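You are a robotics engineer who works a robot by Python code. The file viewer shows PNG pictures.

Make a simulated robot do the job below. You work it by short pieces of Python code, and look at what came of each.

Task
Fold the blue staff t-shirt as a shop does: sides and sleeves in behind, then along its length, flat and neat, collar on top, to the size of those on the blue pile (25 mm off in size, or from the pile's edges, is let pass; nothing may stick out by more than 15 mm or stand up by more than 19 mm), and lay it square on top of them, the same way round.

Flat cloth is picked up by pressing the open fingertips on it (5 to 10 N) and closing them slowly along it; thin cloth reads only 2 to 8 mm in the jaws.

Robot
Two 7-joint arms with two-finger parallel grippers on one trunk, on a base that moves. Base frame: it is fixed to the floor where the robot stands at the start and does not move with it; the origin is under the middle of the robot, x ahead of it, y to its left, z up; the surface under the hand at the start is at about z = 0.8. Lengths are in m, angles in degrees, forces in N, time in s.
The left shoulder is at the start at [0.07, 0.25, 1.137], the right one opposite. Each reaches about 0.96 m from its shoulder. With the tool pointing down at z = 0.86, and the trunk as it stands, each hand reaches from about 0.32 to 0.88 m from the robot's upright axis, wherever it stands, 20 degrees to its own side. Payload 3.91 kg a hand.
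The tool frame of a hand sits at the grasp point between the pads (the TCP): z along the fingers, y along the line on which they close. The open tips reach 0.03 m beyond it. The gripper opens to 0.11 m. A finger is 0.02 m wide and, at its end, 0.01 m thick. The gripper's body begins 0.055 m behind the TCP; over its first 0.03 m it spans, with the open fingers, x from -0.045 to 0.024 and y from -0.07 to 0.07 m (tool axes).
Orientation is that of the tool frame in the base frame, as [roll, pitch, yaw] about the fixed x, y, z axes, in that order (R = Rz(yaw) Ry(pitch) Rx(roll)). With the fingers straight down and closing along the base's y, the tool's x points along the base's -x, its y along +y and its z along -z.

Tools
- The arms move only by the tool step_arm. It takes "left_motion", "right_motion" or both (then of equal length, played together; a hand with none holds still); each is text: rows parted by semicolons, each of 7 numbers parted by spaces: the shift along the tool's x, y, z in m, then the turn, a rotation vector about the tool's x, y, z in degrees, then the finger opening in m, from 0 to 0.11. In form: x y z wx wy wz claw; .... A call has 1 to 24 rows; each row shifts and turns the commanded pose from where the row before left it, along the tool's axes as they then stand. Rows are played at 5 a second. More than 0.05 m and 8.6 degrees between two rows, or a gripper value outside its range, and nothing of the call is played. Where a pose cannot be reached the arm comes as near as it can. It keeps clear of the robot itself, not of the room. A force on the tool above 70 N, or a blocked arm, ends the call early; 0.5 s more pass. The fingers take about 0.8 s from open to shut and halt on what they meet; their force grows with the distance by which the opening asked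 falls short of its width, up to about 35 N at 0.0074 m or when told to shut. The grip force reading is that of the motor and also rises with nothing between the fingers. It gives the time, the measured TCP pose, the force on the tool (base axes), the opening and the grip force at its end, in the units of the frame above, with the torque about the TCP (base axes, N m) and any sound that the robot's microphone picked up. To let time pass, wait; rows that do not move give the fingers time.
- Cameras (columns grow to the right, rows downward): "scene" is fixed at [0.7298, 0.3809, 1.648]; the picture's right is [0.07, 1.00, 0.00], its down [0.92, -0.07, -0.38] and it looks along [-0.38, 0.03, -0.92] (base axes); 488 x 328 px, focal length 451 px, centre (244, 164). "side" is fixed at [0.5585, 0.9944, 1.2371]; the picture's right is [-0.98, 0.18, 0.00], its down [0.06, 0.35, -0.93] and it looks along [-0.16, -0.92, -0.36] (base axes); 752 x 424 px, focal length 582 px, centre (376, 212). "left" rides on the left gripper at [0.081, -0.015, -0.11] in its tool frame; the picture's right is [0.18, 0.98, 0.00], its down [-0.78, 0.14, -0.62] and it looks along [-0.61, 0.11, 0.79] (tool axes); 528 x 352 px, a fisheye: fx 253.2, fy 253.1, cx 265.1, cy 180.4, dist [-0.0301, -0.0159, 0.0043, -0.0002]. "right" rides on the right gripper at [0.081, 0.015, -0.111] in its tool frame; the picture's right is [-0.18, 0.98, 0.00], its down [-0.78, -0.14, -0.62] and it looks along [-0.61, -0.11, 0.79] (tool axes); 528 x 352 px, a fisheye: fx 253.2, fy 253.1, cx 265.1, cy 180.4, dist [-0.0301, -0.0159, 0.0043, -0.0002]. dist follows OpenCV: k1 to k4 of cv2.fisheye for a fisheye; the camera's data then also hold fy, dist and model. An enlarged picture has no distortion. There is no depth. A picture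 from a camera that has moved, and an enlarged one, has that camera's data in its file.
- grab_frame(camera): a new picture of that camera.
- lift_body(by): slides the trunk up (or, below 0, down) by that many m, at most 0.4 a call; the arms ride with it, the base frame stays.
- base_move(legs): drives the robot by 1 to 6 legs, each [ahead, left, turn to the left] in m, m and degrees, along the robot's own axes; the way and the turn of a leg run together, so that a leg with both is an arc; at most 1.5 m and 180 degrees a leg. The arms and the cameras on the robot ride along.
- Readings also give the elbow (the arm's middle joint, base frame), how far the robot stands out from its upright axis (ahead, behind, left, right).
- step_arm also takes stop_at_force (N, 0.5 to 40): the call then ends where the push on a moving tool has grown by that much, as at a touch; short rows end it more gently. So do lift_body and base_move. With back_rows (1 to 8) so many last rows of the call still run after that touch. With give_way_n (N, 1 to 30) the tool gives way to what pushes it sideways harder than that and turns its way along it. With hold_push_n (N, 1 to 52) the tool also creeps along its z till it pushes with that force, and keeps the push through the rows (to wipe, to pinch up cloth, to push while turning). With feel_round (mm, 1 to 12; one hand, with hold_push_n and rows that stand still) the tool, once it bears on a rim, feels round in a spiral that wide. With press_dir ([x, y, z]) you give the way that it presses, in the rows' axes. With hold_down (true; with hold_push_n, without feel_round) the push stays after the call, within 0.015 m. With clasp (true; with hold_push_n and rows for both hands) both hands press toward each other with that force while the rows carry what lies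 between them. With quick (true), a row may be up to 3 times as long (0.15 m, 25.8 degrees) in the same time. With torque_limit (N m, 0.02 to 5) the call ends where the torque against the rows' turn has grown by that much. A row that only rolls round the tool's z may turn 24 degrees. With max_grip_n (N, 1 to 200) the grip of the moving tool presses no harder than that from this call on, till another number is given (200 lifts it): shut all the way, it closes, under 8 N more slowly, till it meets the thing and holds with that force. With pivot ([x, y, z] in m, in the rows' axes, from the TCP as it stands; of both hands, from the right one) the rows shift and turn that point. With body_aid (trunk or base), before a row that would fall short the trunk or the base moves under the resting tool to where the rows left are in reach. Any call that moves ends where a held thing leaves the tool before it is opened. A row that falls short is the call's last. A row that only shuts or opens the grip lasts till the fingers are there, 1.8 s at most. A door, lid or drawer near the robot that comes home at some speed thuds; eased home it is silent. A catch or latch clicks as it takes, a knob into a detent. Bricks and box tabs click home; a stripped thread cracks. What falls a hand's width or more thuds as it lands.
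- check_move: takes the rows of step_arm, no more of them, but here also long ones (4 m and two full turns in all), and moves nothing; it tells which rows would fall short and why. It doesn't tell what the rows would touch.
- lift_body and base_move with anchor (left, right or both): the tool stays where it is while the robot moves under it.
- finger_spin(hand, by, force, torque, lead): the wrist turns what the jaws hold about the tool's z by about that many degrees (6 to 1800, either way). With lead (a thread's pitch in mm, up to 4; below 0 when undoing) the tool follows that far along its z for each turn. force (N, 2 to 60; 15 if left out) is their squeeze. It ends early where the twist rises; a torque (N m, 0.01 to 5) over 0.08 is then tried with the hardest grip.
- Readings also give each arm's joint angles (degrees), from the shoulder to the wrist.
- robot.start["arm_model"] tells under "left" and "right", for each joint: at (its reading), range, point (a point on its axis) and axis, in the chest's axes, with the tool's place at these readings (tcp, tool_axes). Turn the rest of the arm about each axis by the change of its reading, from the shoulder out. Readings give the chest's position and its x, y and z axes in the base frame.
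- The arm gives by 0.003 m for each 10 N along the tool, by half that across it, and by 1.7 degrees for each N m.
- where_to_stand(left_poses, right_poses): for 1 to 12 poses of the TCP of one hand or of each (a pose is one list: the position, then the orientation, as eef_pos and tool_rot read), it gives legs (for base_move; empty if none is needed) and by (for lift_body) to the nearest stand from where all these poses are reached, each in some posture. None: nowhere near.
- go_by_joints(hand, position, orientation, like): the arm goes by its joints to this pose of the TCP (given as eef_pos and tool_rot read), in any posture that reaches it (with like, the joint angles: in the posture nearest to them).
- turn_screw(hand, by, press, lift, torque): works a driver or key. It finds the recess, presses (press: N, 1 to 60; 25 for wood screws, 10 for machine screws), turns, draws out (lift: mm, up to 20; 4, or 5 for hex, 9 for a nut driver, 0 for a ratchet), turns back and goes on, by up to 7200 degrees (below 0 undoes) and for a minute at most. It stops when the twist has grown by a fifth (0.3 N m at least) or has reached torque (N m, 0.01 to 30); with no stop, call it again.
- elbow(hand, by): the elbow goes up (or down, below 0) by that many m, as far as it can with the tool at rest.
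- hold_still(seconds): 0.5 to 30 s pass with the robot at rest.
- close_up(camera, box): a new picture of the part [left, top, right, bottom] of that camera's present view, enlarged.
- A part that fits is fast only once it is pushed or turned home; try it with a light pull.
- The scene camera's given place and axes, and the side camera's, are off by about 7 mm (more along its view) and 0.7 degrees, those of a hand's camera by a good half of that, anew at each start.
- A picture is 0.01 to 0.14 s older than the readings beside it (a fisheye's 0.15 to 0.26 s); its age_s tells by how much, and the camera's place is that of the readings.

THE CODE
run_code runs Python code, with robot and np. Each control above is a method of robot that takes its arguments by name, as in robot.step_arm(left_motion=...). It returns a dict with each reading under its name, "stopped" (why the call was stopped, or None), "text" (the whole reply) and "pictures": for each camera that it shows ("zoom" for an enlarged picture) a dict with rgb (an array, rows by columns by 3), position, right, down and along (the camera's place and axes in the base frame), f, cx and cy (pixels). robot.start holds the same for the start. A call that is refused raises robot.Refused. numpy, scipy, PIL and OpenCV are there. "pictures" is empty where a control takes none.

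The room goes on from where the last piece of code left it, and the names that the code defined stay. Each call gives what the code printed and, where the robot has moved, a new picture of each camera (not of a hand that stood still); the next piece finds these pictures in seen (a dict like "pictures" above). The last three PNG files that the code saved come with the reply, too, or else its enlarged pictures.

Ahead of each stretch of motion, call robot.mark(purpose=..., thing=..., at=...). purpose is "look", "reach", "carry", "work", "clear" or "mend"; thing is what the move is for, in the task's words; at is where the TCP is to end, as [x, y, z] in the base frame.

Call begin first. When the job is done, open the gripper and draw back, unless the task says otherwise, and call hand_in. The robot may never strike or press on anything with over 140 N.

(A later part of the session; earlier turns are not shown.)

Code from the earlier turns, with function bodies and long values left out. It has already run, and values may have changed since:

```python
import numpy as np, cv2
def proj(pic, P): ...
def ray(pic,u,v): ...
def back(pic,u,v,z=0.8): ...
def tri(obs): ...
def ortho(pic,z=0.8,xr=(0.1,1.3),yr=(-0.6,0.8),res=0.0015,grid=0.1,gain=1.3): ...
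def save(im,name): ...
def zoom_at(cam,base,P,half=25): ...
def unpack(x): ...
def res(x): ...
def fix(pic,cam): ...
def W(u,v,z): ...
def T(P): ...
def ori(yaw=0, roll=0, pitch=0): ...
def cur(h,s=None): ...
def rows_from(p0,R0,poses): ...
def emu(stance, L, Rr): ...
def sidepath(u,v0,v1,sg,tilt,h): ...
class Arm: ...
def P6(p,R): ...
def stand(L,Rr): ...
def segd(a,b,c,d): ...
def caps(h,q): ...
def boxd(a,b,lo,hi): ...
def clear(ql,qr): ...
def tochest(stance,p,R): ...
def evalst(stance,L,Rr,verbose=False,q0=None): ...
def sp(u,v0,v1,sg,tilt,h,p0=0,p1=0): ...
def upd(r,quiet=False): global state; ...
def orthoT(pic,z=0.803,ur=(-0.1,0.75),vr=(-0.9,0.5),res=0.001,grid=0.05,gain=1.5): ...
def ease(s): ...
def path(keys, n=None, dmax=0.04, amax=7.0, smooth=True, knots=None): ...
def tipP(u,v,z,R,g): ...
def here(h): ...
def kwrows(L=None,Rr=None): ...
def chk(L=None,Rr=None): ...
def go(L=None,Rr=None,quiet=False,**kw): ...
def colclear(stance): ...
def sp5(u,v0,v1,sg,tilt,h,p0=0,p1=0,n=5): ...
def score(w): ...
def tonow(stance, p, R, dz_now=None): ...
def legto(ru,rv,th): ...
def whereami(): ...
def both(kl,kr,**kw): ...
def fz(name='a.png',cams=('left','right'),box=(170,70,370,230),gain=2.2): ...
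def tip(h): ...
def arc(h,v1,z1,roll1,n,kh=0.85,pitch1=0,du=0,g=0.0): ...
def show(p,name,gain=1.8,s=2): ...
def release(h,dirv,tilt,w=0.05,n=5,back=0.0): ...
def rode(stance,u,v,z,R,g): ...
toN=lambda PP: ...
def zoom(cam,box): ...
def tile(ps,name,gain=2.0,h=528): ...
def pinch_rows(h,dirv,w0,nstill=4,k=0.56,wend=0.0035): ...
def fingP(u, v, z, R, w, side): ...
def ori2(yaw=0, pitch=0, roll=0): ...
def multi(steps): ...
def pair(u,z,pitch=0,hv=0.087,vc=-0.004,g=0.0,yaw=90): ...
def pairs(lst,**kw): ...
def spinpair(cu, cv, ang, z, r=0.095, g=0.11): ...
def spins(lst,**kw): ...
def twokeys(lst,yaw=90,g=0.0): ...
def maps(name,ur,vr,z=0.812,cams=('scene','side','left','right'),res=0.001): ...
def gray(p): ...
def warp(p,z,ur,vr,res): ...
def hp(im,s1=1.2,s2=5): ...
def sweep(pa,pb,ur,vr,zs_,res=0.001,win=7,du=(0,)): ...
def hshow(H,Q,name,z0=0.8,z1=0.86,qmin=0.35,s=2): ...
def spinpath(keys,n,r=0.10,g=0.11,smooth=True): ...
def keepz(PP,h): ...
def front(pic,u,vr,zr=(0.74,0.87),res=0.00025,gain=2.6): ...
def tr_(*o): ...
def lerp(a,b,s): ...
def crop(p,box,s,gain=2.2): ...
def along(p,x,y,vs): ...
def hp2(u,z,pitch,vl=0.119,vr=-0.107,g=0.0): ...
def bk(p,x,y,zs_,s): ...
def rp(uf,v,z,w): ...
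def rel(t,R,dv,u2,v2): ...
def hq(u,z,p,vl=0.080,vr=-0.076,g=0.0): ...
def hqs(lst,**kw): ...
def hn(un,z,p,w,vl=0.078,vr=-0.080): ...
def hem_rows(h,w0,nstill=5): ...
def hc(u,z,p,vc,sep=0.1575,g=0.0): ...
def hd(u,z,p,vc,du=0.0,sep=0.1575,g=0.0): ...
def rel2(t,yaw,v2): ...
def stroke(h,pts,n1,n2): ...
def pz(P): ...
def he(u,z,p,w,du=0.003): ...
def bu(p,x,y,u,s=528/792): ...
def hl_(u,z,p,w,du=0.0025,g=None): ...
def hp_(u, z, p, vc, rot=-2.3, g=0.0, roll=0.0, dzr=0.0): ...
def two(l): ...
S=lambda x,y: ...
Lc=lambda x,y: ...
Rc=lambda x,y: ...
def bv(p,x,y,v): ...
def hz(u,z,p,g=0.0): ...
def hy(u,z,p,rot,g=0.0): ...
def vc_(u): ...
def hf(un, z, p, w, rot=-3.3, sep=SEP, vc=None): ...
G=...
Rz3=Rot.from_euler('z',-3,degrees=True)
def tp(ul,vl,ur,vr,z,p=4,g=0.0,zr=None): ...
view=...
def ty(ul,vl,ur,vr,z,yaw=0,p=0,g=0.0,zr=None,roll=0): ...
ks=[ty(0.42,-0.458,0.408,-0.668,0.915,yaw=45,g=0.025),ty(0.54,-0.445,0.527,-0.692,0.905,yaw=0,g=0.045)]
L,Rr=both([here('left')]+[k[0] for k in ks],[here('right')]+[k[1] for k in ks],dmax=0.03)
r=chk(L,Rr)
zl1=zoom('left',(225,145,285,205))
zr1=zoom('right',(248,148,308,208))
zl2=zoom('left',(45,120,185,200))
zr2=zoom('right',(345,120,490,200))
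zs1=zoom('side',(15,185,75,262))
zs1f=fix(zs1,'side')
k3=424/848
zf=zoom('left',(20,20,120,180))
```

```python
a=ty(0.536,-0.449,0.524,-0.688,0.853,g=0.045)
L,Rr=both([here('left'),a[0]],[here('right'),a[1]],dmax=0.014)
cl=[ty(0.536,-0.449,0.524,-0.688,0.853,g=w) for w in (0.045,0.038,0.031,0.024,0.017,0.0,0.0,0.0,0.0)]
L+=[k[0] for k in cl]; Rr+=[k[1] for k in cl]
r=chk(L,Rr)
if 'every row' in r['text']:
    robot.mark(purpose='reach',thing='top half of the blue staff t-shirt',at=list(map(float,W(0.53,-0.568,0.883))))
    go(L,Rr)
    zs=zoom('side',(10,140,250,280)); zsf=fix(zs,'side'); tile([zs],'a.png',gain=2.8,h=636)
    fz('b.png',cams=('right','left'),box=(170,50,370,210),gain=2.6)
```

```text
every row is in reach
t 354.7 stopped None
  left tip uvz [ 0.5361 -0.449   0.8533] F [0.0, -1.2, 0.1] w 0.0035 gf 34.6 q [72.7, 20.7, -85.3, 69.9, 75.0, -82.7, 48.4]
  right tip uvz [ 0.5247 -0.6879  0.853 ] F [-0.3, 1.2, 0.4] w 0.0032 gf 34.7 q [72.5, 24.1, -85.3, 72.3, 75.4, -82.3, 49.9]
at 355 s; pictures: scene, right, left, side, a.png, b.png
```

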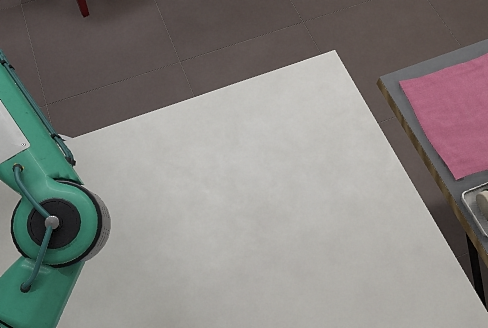

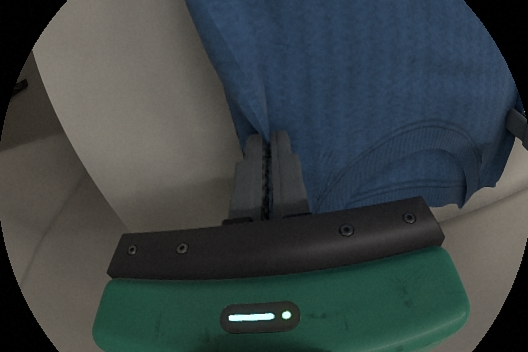

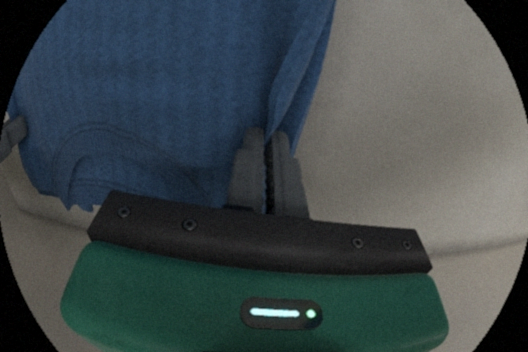

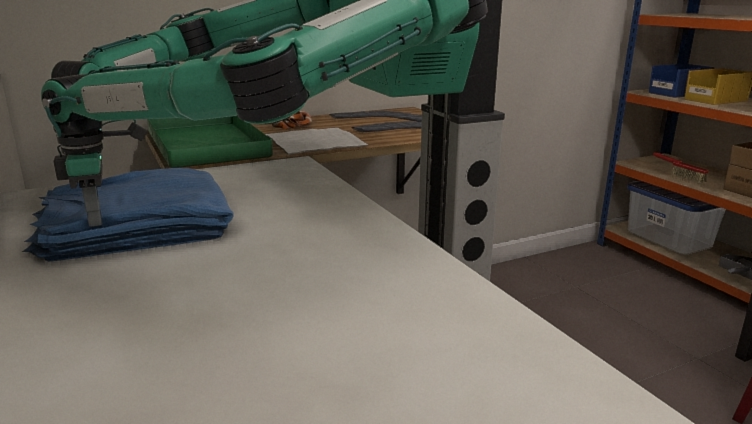

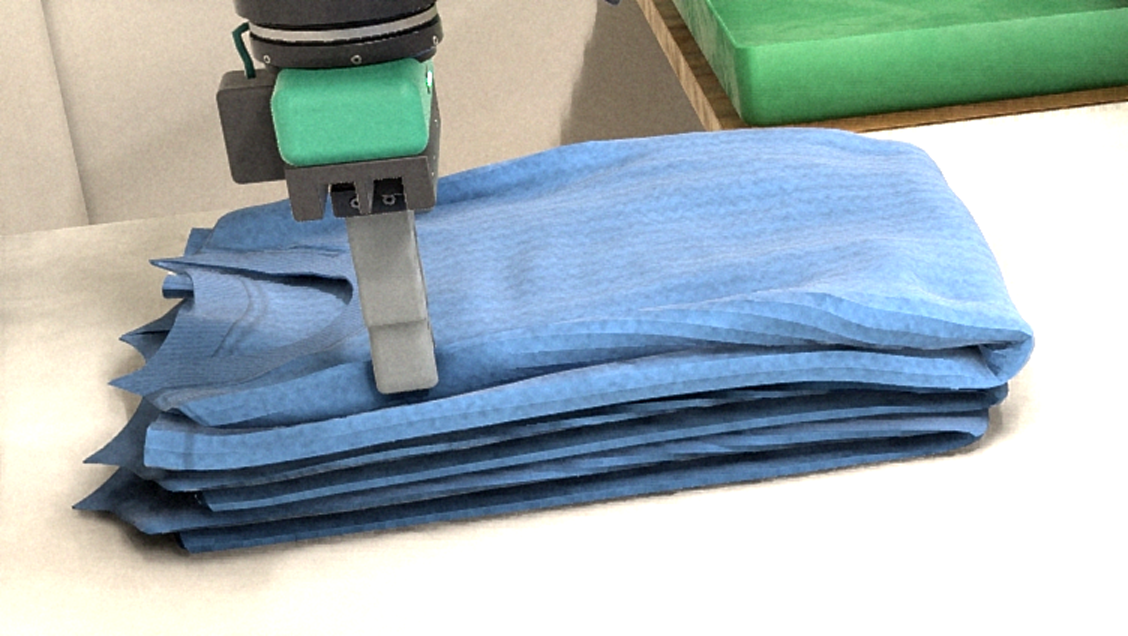

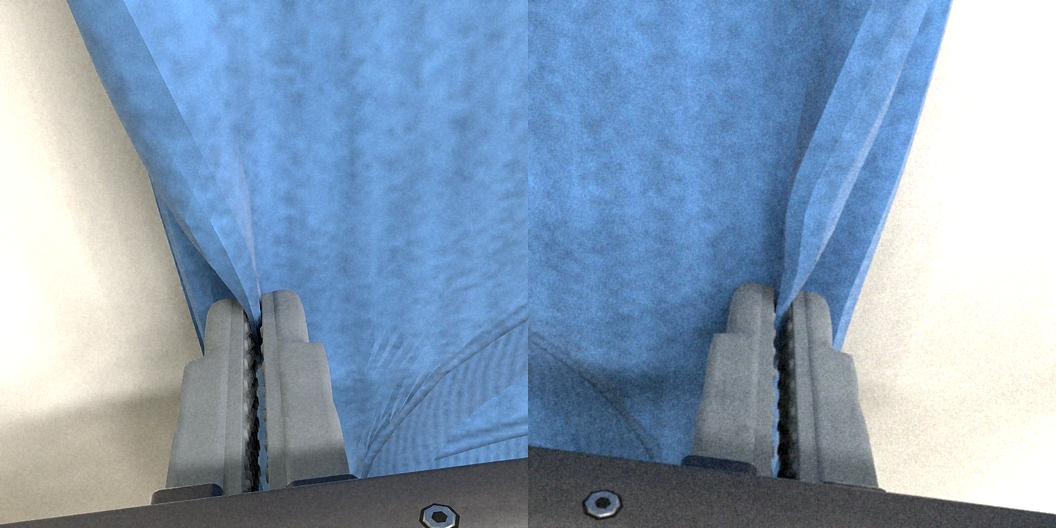

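```python
ks=[ty(0.540,-0.4495,0.528,-0.688,0.866),ty(0.554,-0.4502,0.541,-0.6887,0.865)]
L=path([here('left')]+[k[0] for k in ks],n=7); Rr=path([here('right')]+[k[1] for k in ks],n=7)
robot.mark(purpose='work',thing='top half of the blue staff t-shirt',at=list(map(float,(L[-1][0]+Rr[-1][0])/2)))
go(L,Rr)
zs=zoom('side',(10,140,250,280)); zsf=fix(zs,'side'); tile([zs],'a.png',gain=2.8,h=636)
zs1=zoom('side',(15,185,75,262)); tile([zs1],'c.png',gain=3.0,h=848)
```

```text
t 356.6 stopped None
  left tip uvz [ 0.5537 -0.4506  0.8647] F [-0.5, -0.7, 0.0] w 0.0035 gf 35.0 q [73.7, 19.0, -84.4, 65.9, 75.6, -83.6, 45.8]
  right tip uvz [ 0.5413 -0.6884  0.865 ] F [-0.6, 0.7, -0.1] w 0.0032 gf 34.8 q [73.7, 22.3, -84.5, 68.5, 75.9, -83.7, 47.7]
at 357 s; pictures: scene, right, left, side, a.png, c.png
```

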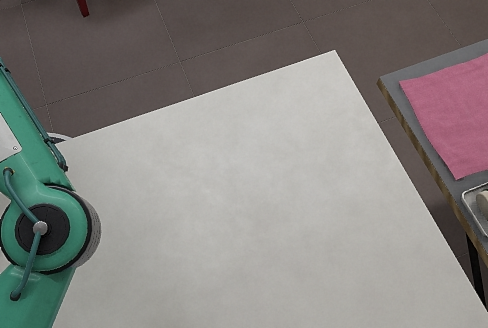

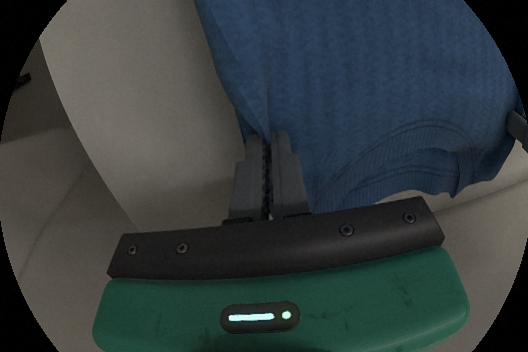

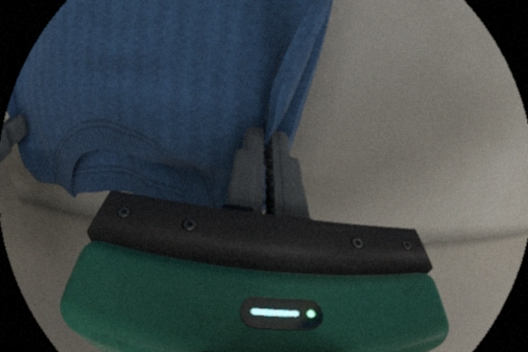

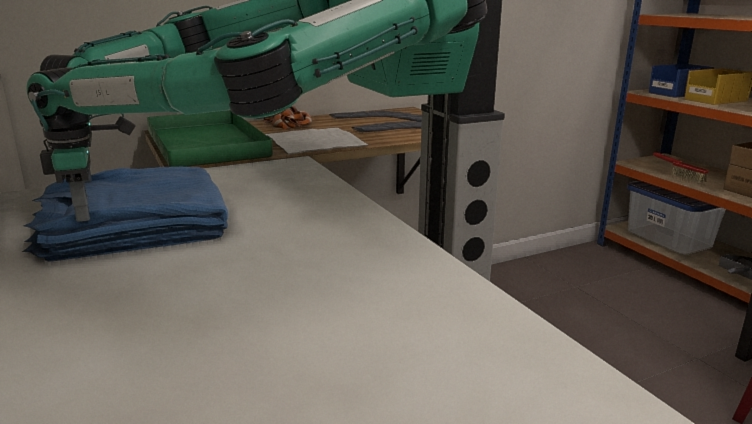

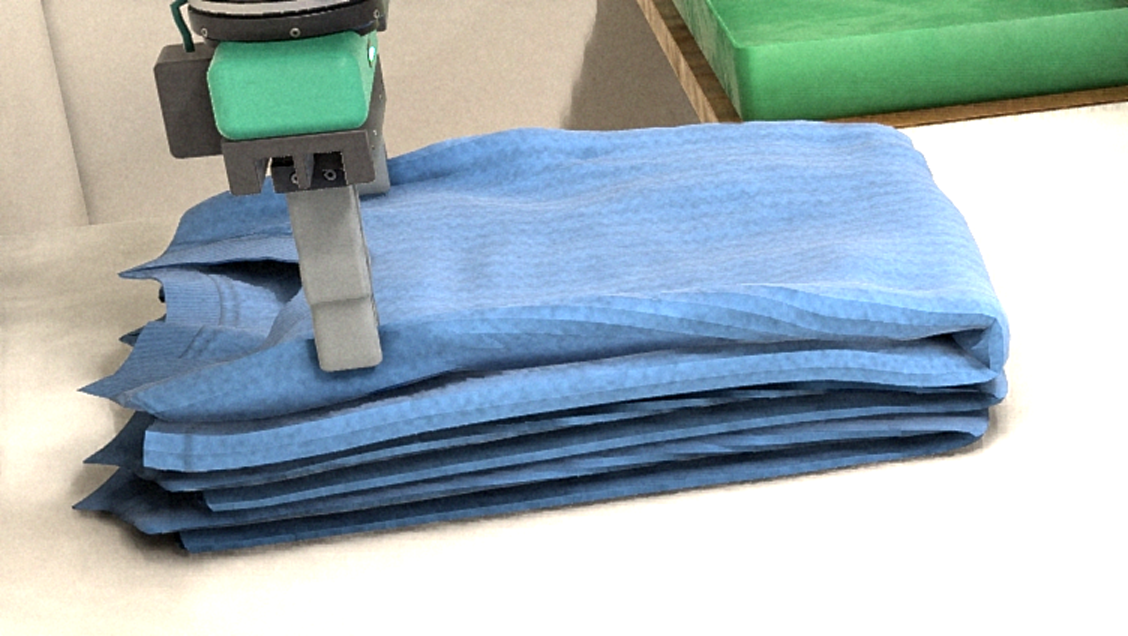

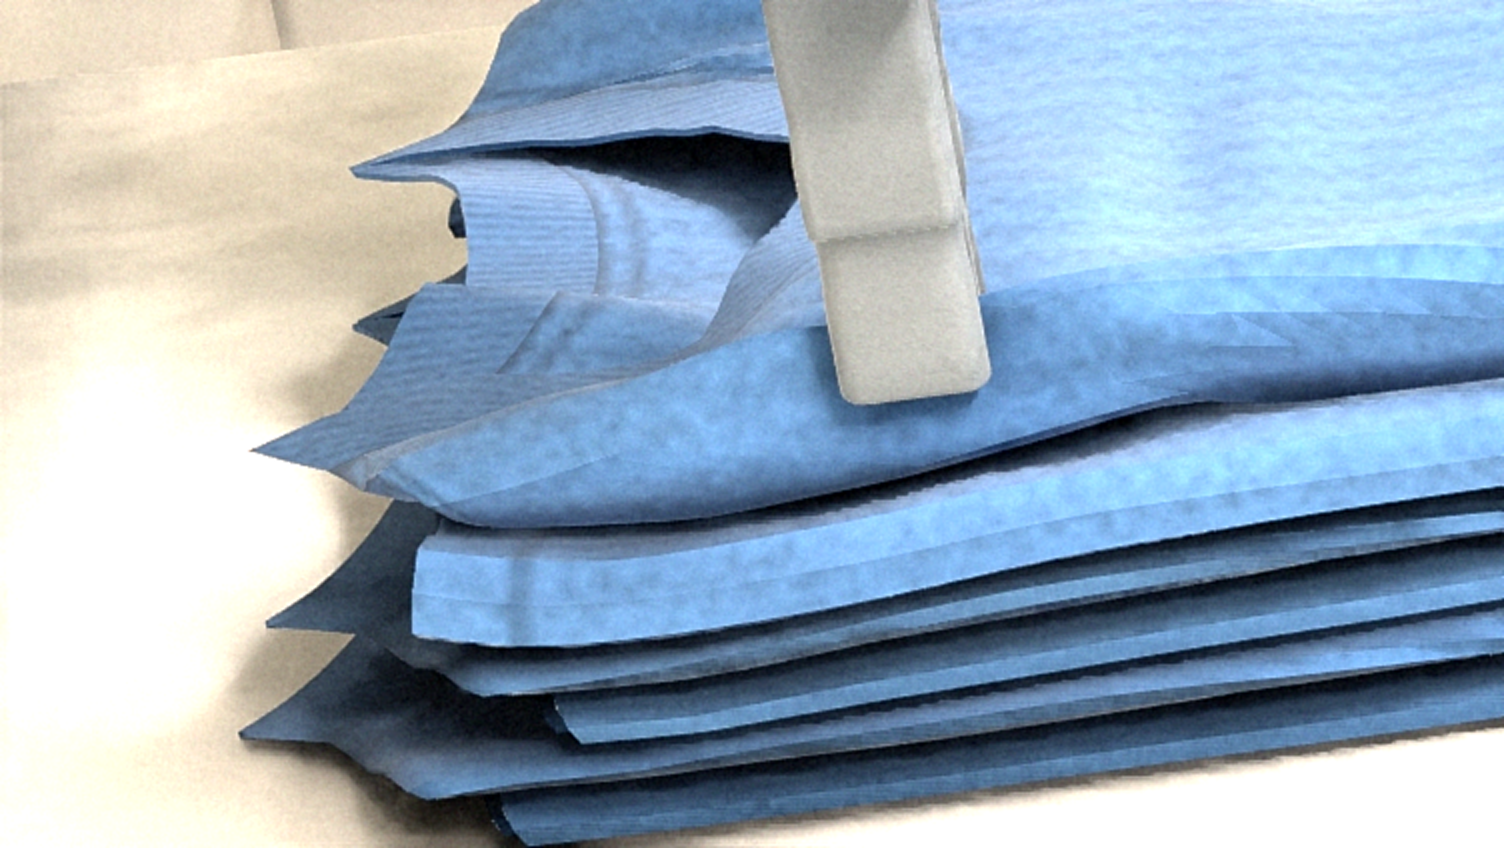

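```python
ul,ur=0.554,0.541
seq=[ty(ul,-0.4502,ur,-0.6887,0.858),ty(ul,-0.4502,ur,-0.6887,0.853),ty(ul,-0.4460,ur,-0.6930,0.852,g=0.012),ty(ul,-0.4410,ur,-0.6980,0.852,g=0.022),ty(ul,-0.4370,ur,-0.7020,0.851,g=0.022),
     ty(ul,-0.4335,ur,-0.7055,0.849,g=0.022),ty(ul,-0.432,ur,-0.707,0.844,g=0.022),ty(ul,-0.432,ur,-0.707,0.839,g=0.022),ty(ul,-0.432,ur,-0.707,0.839,g=0.022)]
robot.mark(purpose='work',thing='top half of the blue staff t-shirt',at=list(map(float,(seq[-1][0][0]+seq[-1][1][0])/2)))
go([k[0] for k in seq],[k[1] for k in seq])
ks=[ty(ul-0.002,-0.433,ur-0.002,-0.706,0.868,g=0.02),ty(0.51,-0.440,0.498,-0.692,0.892,g=0.0),ty(0.478,-0.443,0.466,-0.686,0.885,g=0.0)]
L,Rr=both([here('left')]+[k[0] for k in ks],[here('right')]+[k[1] for k in ks],dmax=0.02)
go(L,Rr)
view(0.85)
```

```text
t 358.6 stopped None
  left tip uvz [ 0.5541 -0.4321  0.8395] F [-0.4, -1.6, 2.3] w 0.0219 gf 0.4 q [71.8, 19.8, -84.6, 64.4, 74.6, -82.1, 43.4]
  right tip uvz [ 0.5408 -0.7077  0.8398] F [-0.2, 0.9, 1.2] w 0.0219 gf 0.0 q [72.2, 23.6, -85.7, 67.3, 75.9, -81.2, 45.3]
t 360.8 stopped None
  left tip uvz [ 0.4779 -0.442   0.885 ] F [-0.1, 0.0, 0.5] w 0.0 gf 26.0 q [72.9, 27.4, -84.1, 86.0, 74.6, -86.6, 57.4]
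  right tip uvz [ 0.4653 -0.6861  0.8834] F [0.1, 0.3, 0.1] w 0.0 gf 26.7 q [73.4, 30.3, -85.2, 88.1, 75.4, -85.4, 58.8]
at 361 s; pictures: scene, right, left, side, a.png, m.png
```

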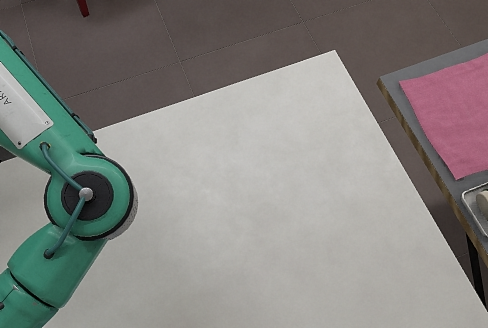

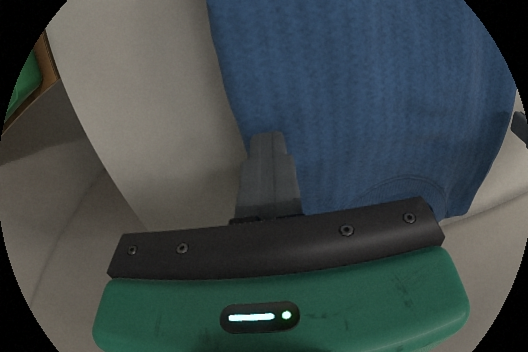

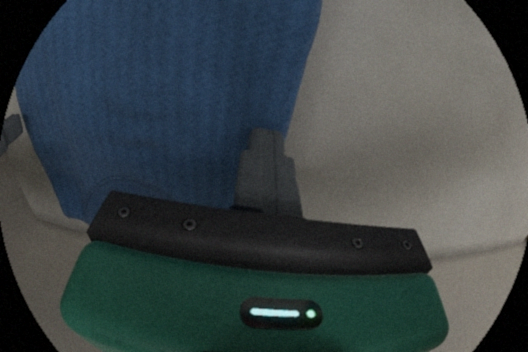

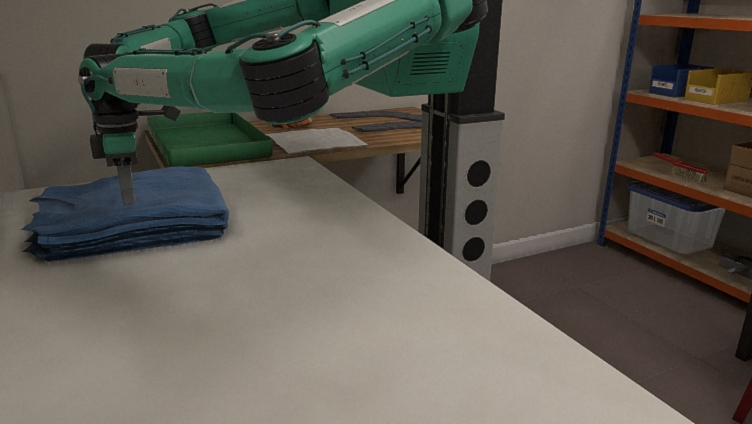

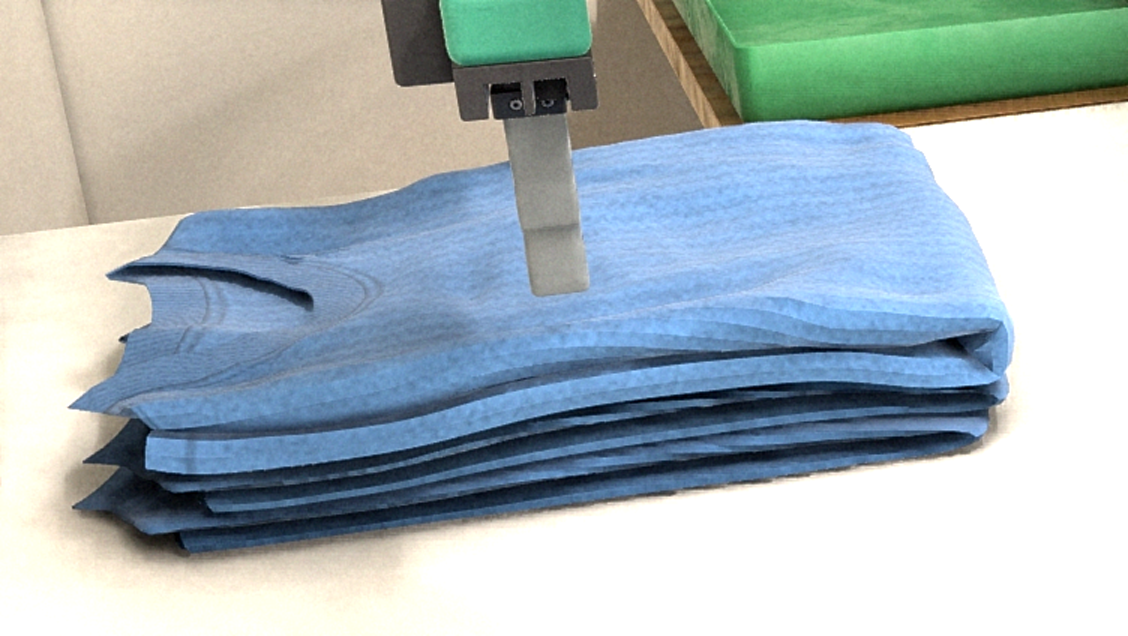

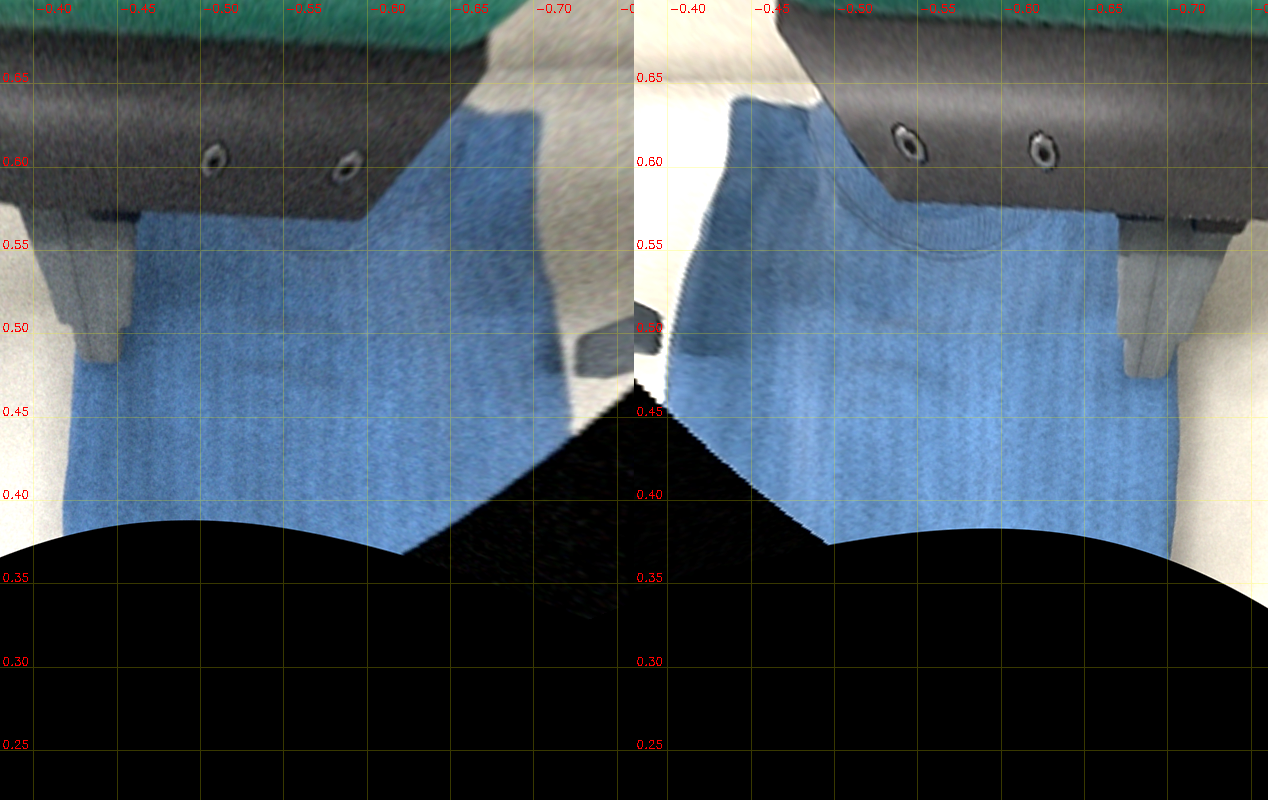

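```python
print(whereami(), tip('left'), tip('right'))
zs=zoom('side',(10,140,250,280)); zsf=fix(zs,'side'); k2=424/636
def profile(zsf):
    # far silhouette of the shirt against the background, taken to lie over the right side edge
    rgb=zsf['rgb'].astype(float); blue=(rgb[...,2]>1.35*rgb[...,0])&(rgb[...,2]>1.12*rgb[...,1])
    out=[]
    for x in range(130,640,36):
        ys=np.where(blue[:,x])[0]
        if len(ys):
            P_=bv(zsf,x,ys.min(),-0.685); out.append((round(float(P_[0]),3),round(float(P_[2]),3)))
    return out
print(profile(zsf))
for nm,(x,y,v) in dict(l1=(600,322,-0.445),l2=(700,308,-0.445),l3=(785,297,-0.445),l4=(900,305,-0.44),l5=(985,305,-0.435),fold=(1013,335,-0.424),pileFold=(1008,392,-0.424),spike=(68,407,-0.497),pileSpike=(83,462,-0.50),sh=(135,405,-0.445),hem=(146,450,-0.436)).items(): print(nm,bv(zsf,x*k2,y*k2,v))
tile([zs],'a.png',gain=2.8,h=636)
```

```text
(array([-0.1604, -0.5315]), np.float64(-1.7), 0.102) [ 0.47791563 -0.44202406  0.88500046] [ 0.465325   -0.68614886  0.88340059]
[(0.615, 0.859), (0.593, 0.859), (0.572, 0.856), (0.55, 0.856), (0.526, 0.861), (0.503, 0.865), (0.484, 0.835), (0.456, 0.867), (0.431, 0.869), (0.407, 0.87), (0.382, 0.87), (0.357, 0.87), (0.332, 0.864), (0.307, 0.859), (0.284, 0.818)]
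l1 [ 0.4658 -0.445   0.8664]
l2 [ 0.4283 -0.445   0.8662]
l3 [ 0.3956 -0.445   0.8657]
l4 [ 0.3518 -0.44    0.8568]
l5 [ 0.3185 -0.435   0.8532]
fold [ 0.3103 -0.424   0.8423]
pileFold [ 0.3145 -0.424   0.8174]
spike [ 0.6555 -0.497   0.8447]
pileSpike [ 0.6552 -0.5     0.8204]
sh [ 0.6278 -0.445   0.8602]
hem [ 0.6266 -0.436   0.8454]
at 361 s; pictures: a.png
```

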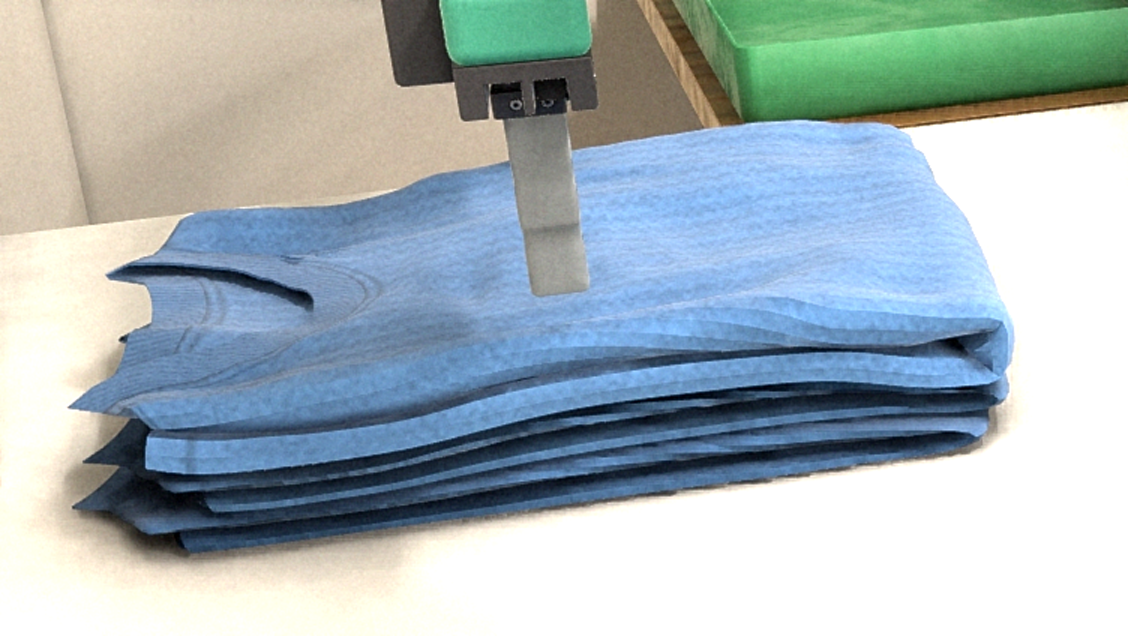

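```python
def pt(u,z,inw=0.0,g=0.0):
    vl=-0.444+0.045*(0.472-u)-inw; vr=-0.685+0.045*(0.472-u)+inw
    return ty(u,vl,u-0.012+inw*0.1,vr,z,g=g)
seq=[pt(0.474,0.868),pt(0.472,0.852),pt(0.472,0.842),pt(0.472,0.840),
     pt(0.470,0.861),pt(0.448,0.880),pt(0.418,0.881),pt(0.400,0.868),pt(0.397,0.852),pt(0.397,0.842),pt(0.397,0.840),
     pt(0.395,0.861),pt(0.374,0.879,0.012,0.018),pt(0.346,0.879,0.028,0.04),pt(0.330,0.866,0.036,0.05),pt(0.327,0.850,0.036,0.05),pt(0.328,0.840,0.036,0.05),pt(0.328,0.837,0.036,0.05),
     pt(0.328,0.856,0.036,0.05),pt(0.326,0.885,0.032,0.055),pt(0.322,0.92,0.022,0.065),pt(0.318,0.955,0.01,0.075)]
L=[k[0] for k in seq]; Rr=[k[1] for k in seq]
r=chk(L,Rr)
if 'every row' in r['text']:
    robot.mark(purpose='work',thing='blue staff t-shirt',at=list(map(float,(seq[17][0][0]+seq[17][1][0])/2)))
    go(L,Rr)
    view(0.85); print(profile(zsf))
```

```text
every row is in reach
t 365.7 stopped None
  left tip uvz [ 0.3192 -0.4465  0.9551] F [0.0, 0.1, 0.0] w 0.0751 gf 0.1 q [74.9, 35.3, -82.5, 117.8, 78.4, -94.3, 80.0]
  right tip uvz [ 0.308  -0.668   0.9556] F [0.0, 0.2, 0.1] w 0.0748 gf 0.0 q [75.5, 38.0, -83.3, 119.6, 78.6, -93.6, 81.6]
[(0.614, 0.862), (0.593, 0.861), (0.571, 0.86), (0.549, 0.862), (0.526, 0.863), (0.503, 0.864), (0.48, 0.864), (0.456, 0.865), (0.432, 0.865), (0.408, 0.865), (0.383, 0.862), (0.358, 0.861), (0.333, 0.858), (0.307, 0.851), (0.284, 0.816)]
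at 366 s; pictures: scene, right, left, side, a.png, m.png
```

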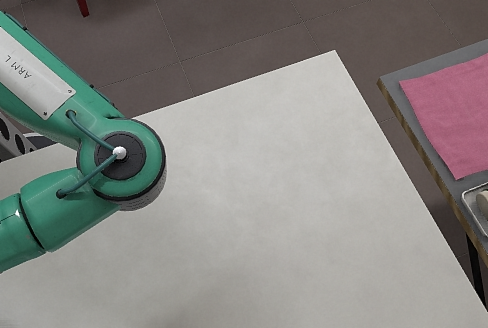

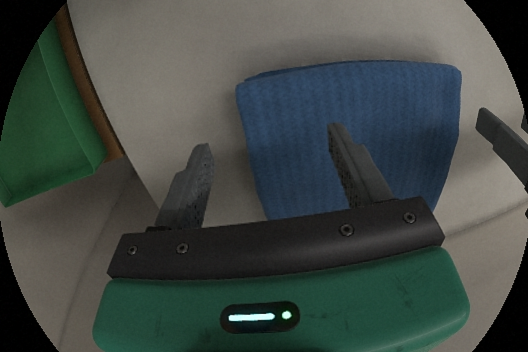

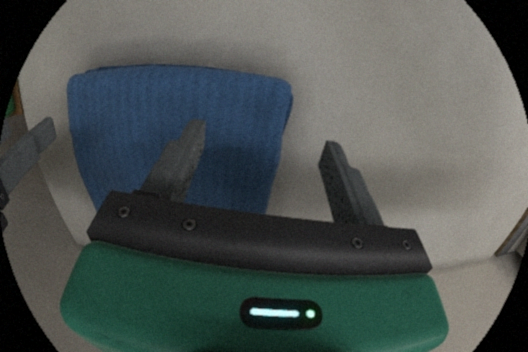

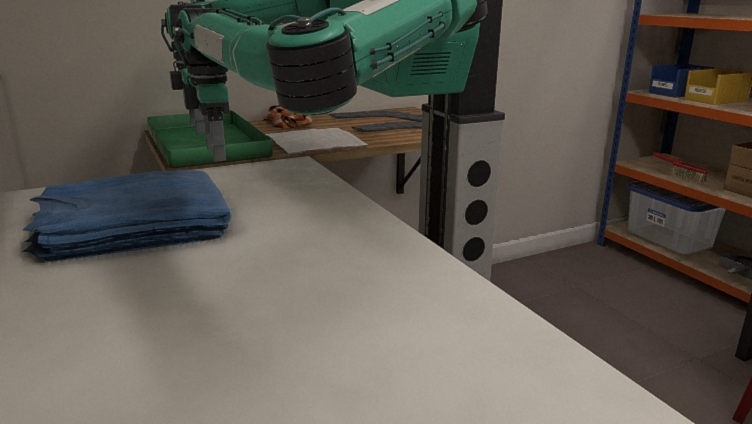

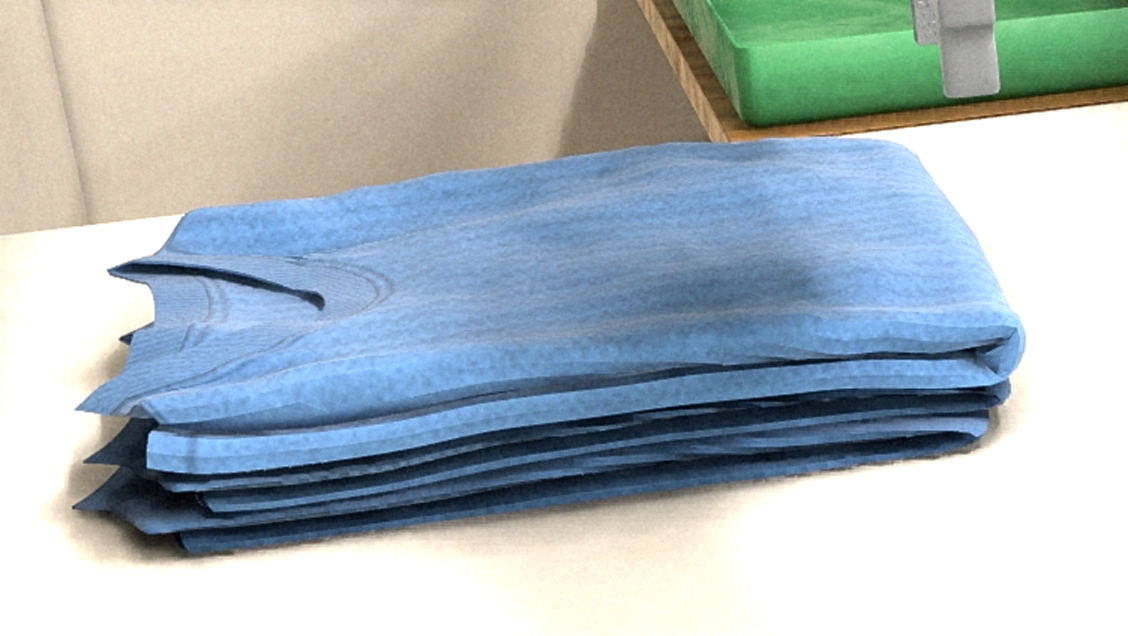

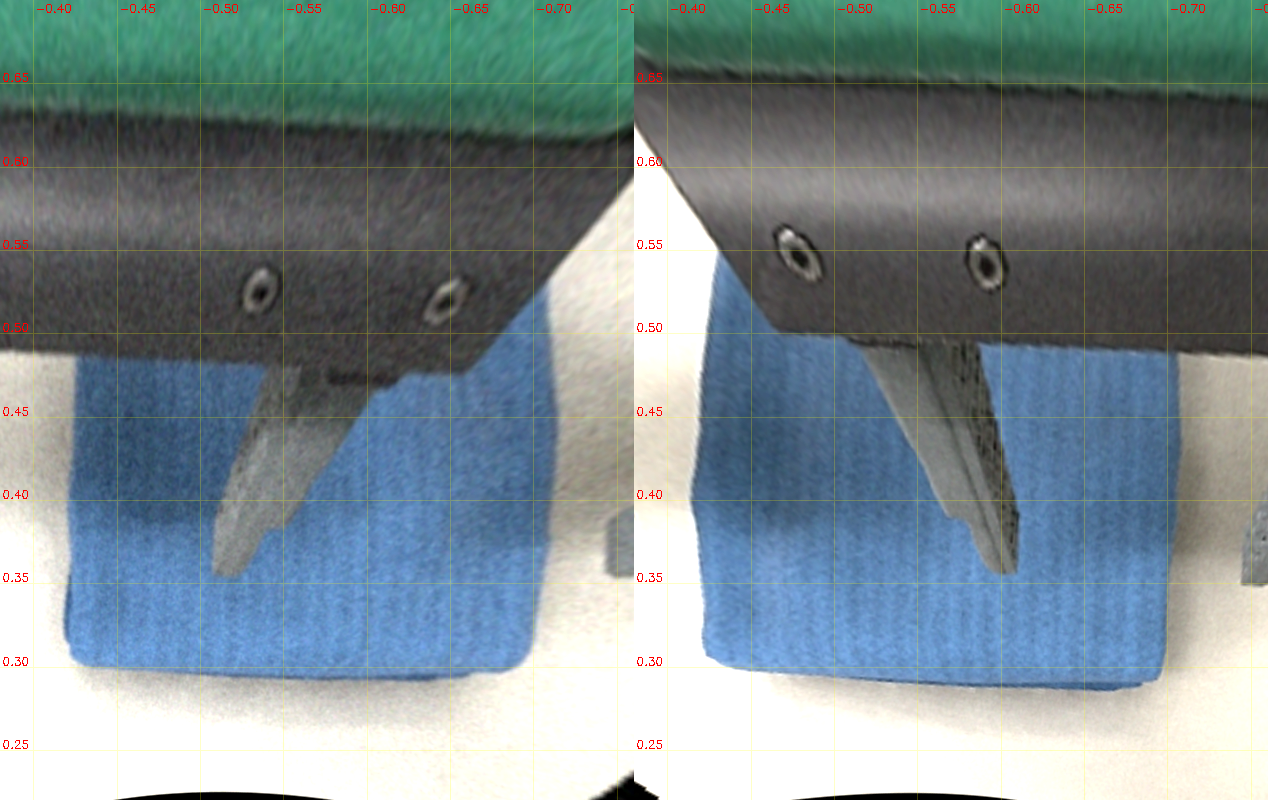

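```python
za=zoom('left',(60,50,300,215)); zb=zoom('right',(228,45,470,215))
H,Q,d,m=sweep(za,zb,(0.28,0.50),(-0.72,-0.41),np.arange(0.825,0.885,0.001),win=8,du=(-0.008,-0.006,-0.004,-0.002,0,0.002))
print(d,m); hshow(H,Q,'h.png',z0=0.83,z1=0.88,s=3,qmin=0.3)
zs1=zoom('side',(15,175,135,270)); zs2=zoom('side',(120,160,245,255))
tile([zs1],'a.png',gain=3.0,h=700); tile([zs2],'b.png',gain=3.0,h=700)
```

```text
-0.004 0.5490776
at 366 s; pictures: h.png, a.png, b.png
```

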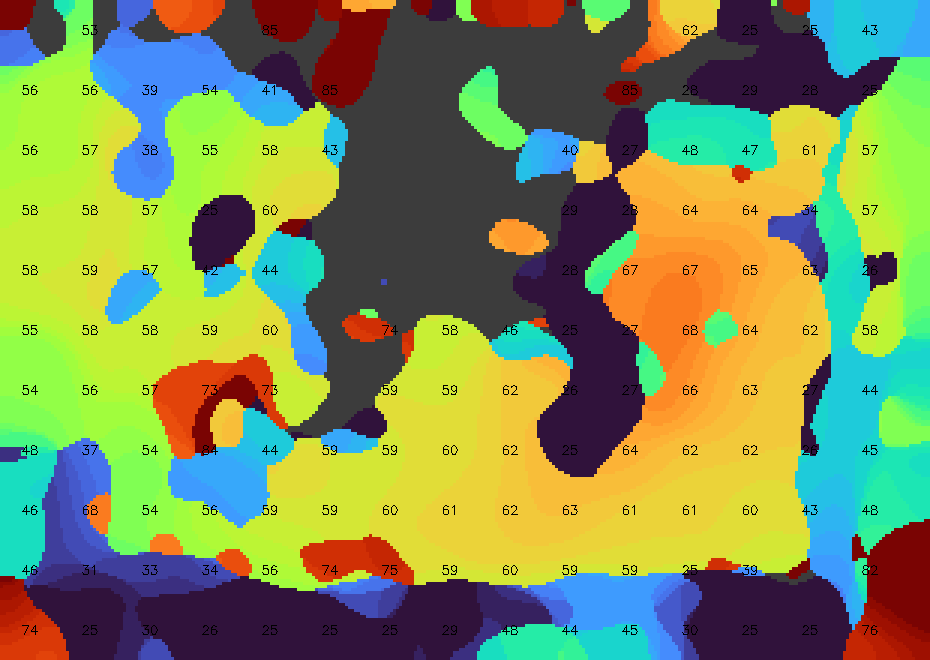

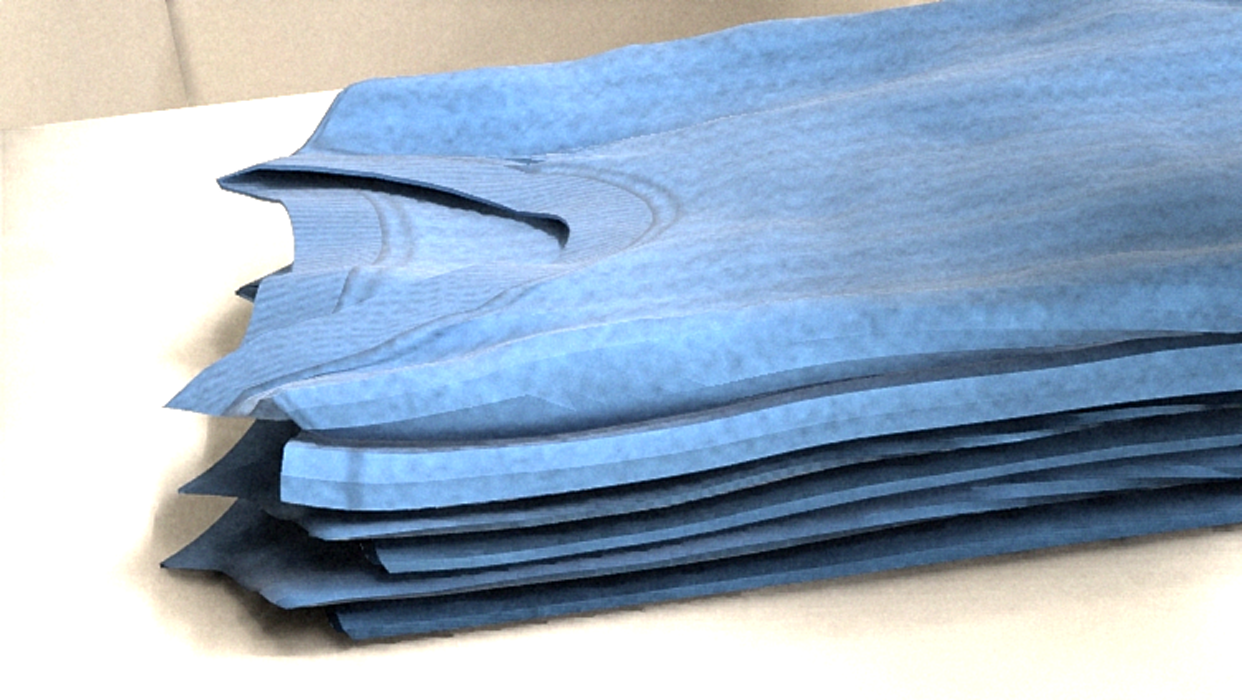

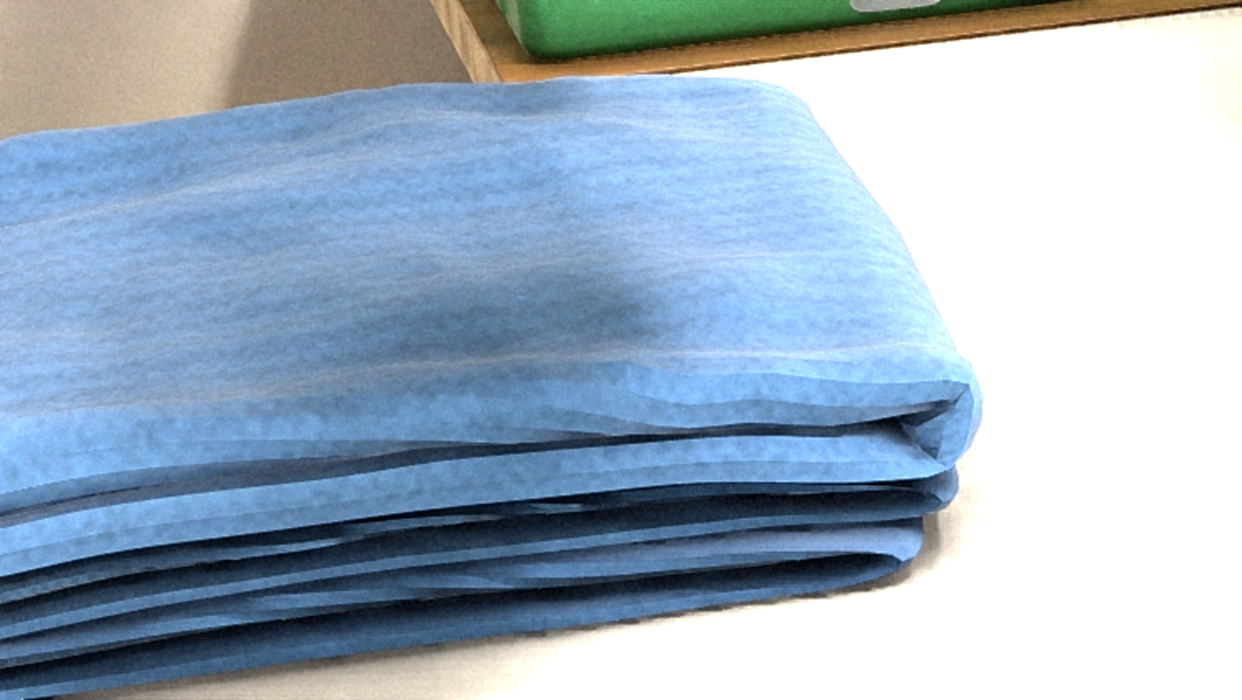

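```python
def pr(u,z,g=0.04): return tipP(u,-0.659-0.045*(u-0.405),z,Rz3*ori2(0,0),g)
Rr=path([here('right'),pr(0.385,0.915,0.05),pr(0.405,0.872)],n=6)
Rr+=[pr(0.405,0.855),pr(0.405,0.843),pr(0.405,0.837),pr(0.405,0.835),pr(0.406,0.858),pr(0.428,0.880),pr(0.466,0.882),pr(0.488,0.868),pr(0.492,0.852),pr(0.492,0.842),pr(0.492,0.837),pr(0.492,0.835),pr(0.491,0.857),pr(0.482,0.885,0.05),pr(0.46,0.915,0.065),pr(0.43,0.94,0.08),pr(0.41,0.955,0.09)]
r=chk(None,Rr)
if 'every row' in r['text']:
    robot.mark(purpose='work',thing='blue staff t-shirt',at=list(map(float,pr(0.492,0.835)[0])))
    go(None,Rr)
    zs=zoom('side',(10,140,250,280)); zsf=fix(zs,'side'); tile([zs],'a.png',gain=2.8,h=636); print(profile(zsf))
```

```text
every row is in reach
t 370.9 stopped None
  left tip uvz [ 0.3192 -0.4463  0.9549] F [0.0, 0.0, 0.1] w 0.0751 gf 0.1 q [74.9, 35.3, -82.5, 117.9, 78.4, -94.3, 80.1]
  right tip uvz [ 0.4101 -0.6591  0.955 ] F [0.1, 0.2, 0.0] w 0.0902 gf 0.0 q [77.6, 31.8, -82.8, 100.8, 79.6, -92.2, 69.4]
[(0.615, 0.86), (0.593, 0.861), (0.571, 0.86), (0.549, 0.861), (0.526, 0.861), (0.503, 0.861), (0.48, 0.862), (0.456, 0.862), (0.432, 0.862), (0.408, 0.861), (0.384, 0.86), (0.358, 0.859), (0.333, 0.858), (0.307, 0.851), (0.284, 0.815)]
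at 371 s; pictures: scene, right, side, a.png
```

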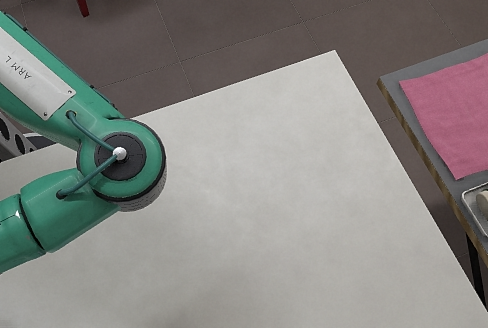

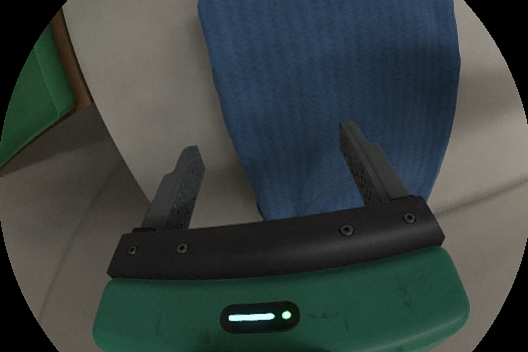

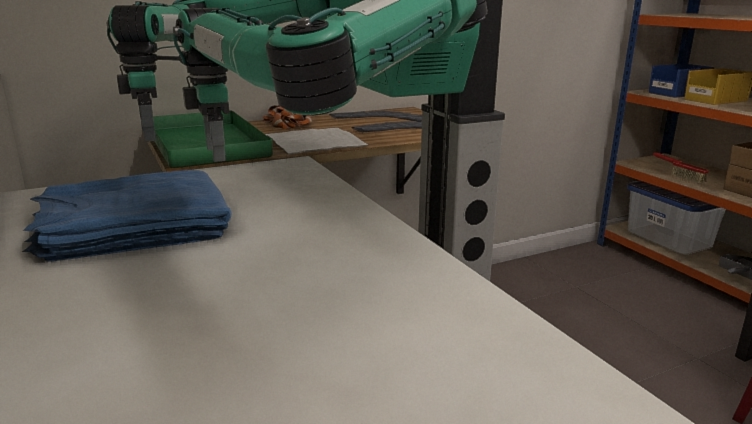

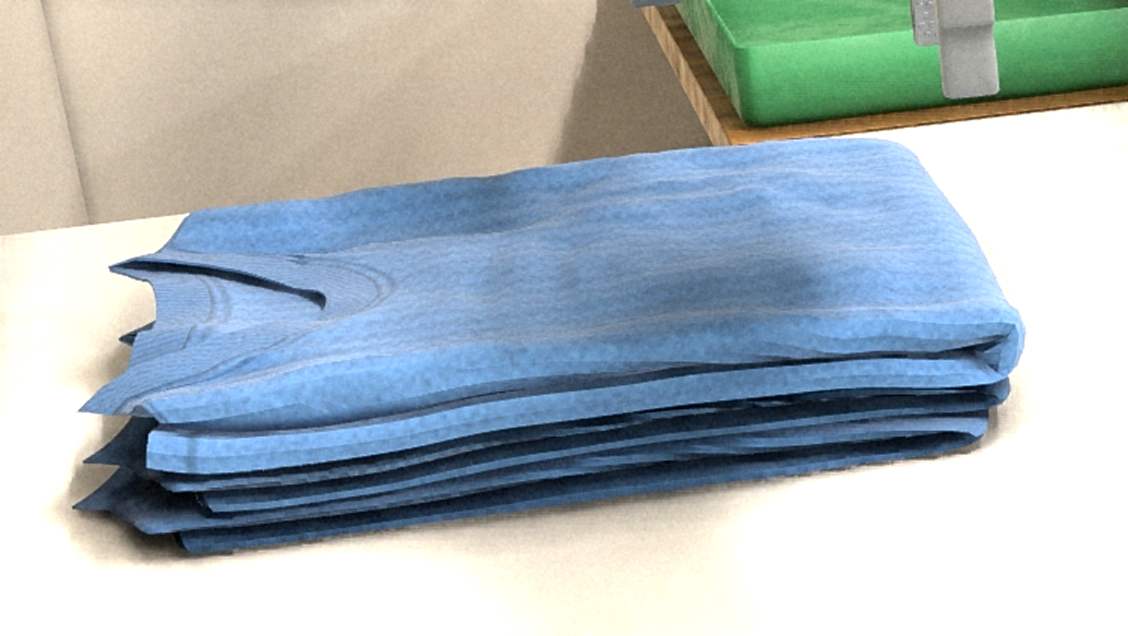

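```python
e=ty(0.335,-0.425,0.323,-0.695,1.14,p=14,g=0.11)
L,Rr=both([here('left'),e[0]],[here('right'),e[1]],dmax=0.028)
r=chk(L,Rr)
if 'every row' in r['text']:
    robot.mark(purpose='clear',thing='blue staff t-shirt',at=list(map(float,(e[0][0]+e[1][0])/2)))
    go(L,Rr)
    G={c:robot.grab_frame(camera=c)['pictures'][c] for c in('left','right')}
    tile([G['right'],G['left']],'b.png')
    save(np.hstack([orthoT(G[c],z=0.852,ur=(0.24,0.7),vr=(-0.76,-0.38),res=0.0006,grid=0.05,gain=2.2) for c in G]),'m.png')
```

```text
every row is in reach
t 373.9 stopped None
  left tip uvz [ 0.3344 -0.4259  1.14  ] F [-0.1, 0.2, 0.3] w 0.108 gf 0.1 q [94.8, 38.2, -75.4, 123.1, 88.9, -101.3, 82.5]
  right tip uvz [ 0.3225 -0.6945  1.1401] F [0.0, 0.3, -0.2] w 0.1083 gf 0.0 q [93.9, 41.2, -74.1, 124.7, 88.9, -102.5, 83.5]
at 374 s; pictures: scene, right, left, side, b.png, m.png
```

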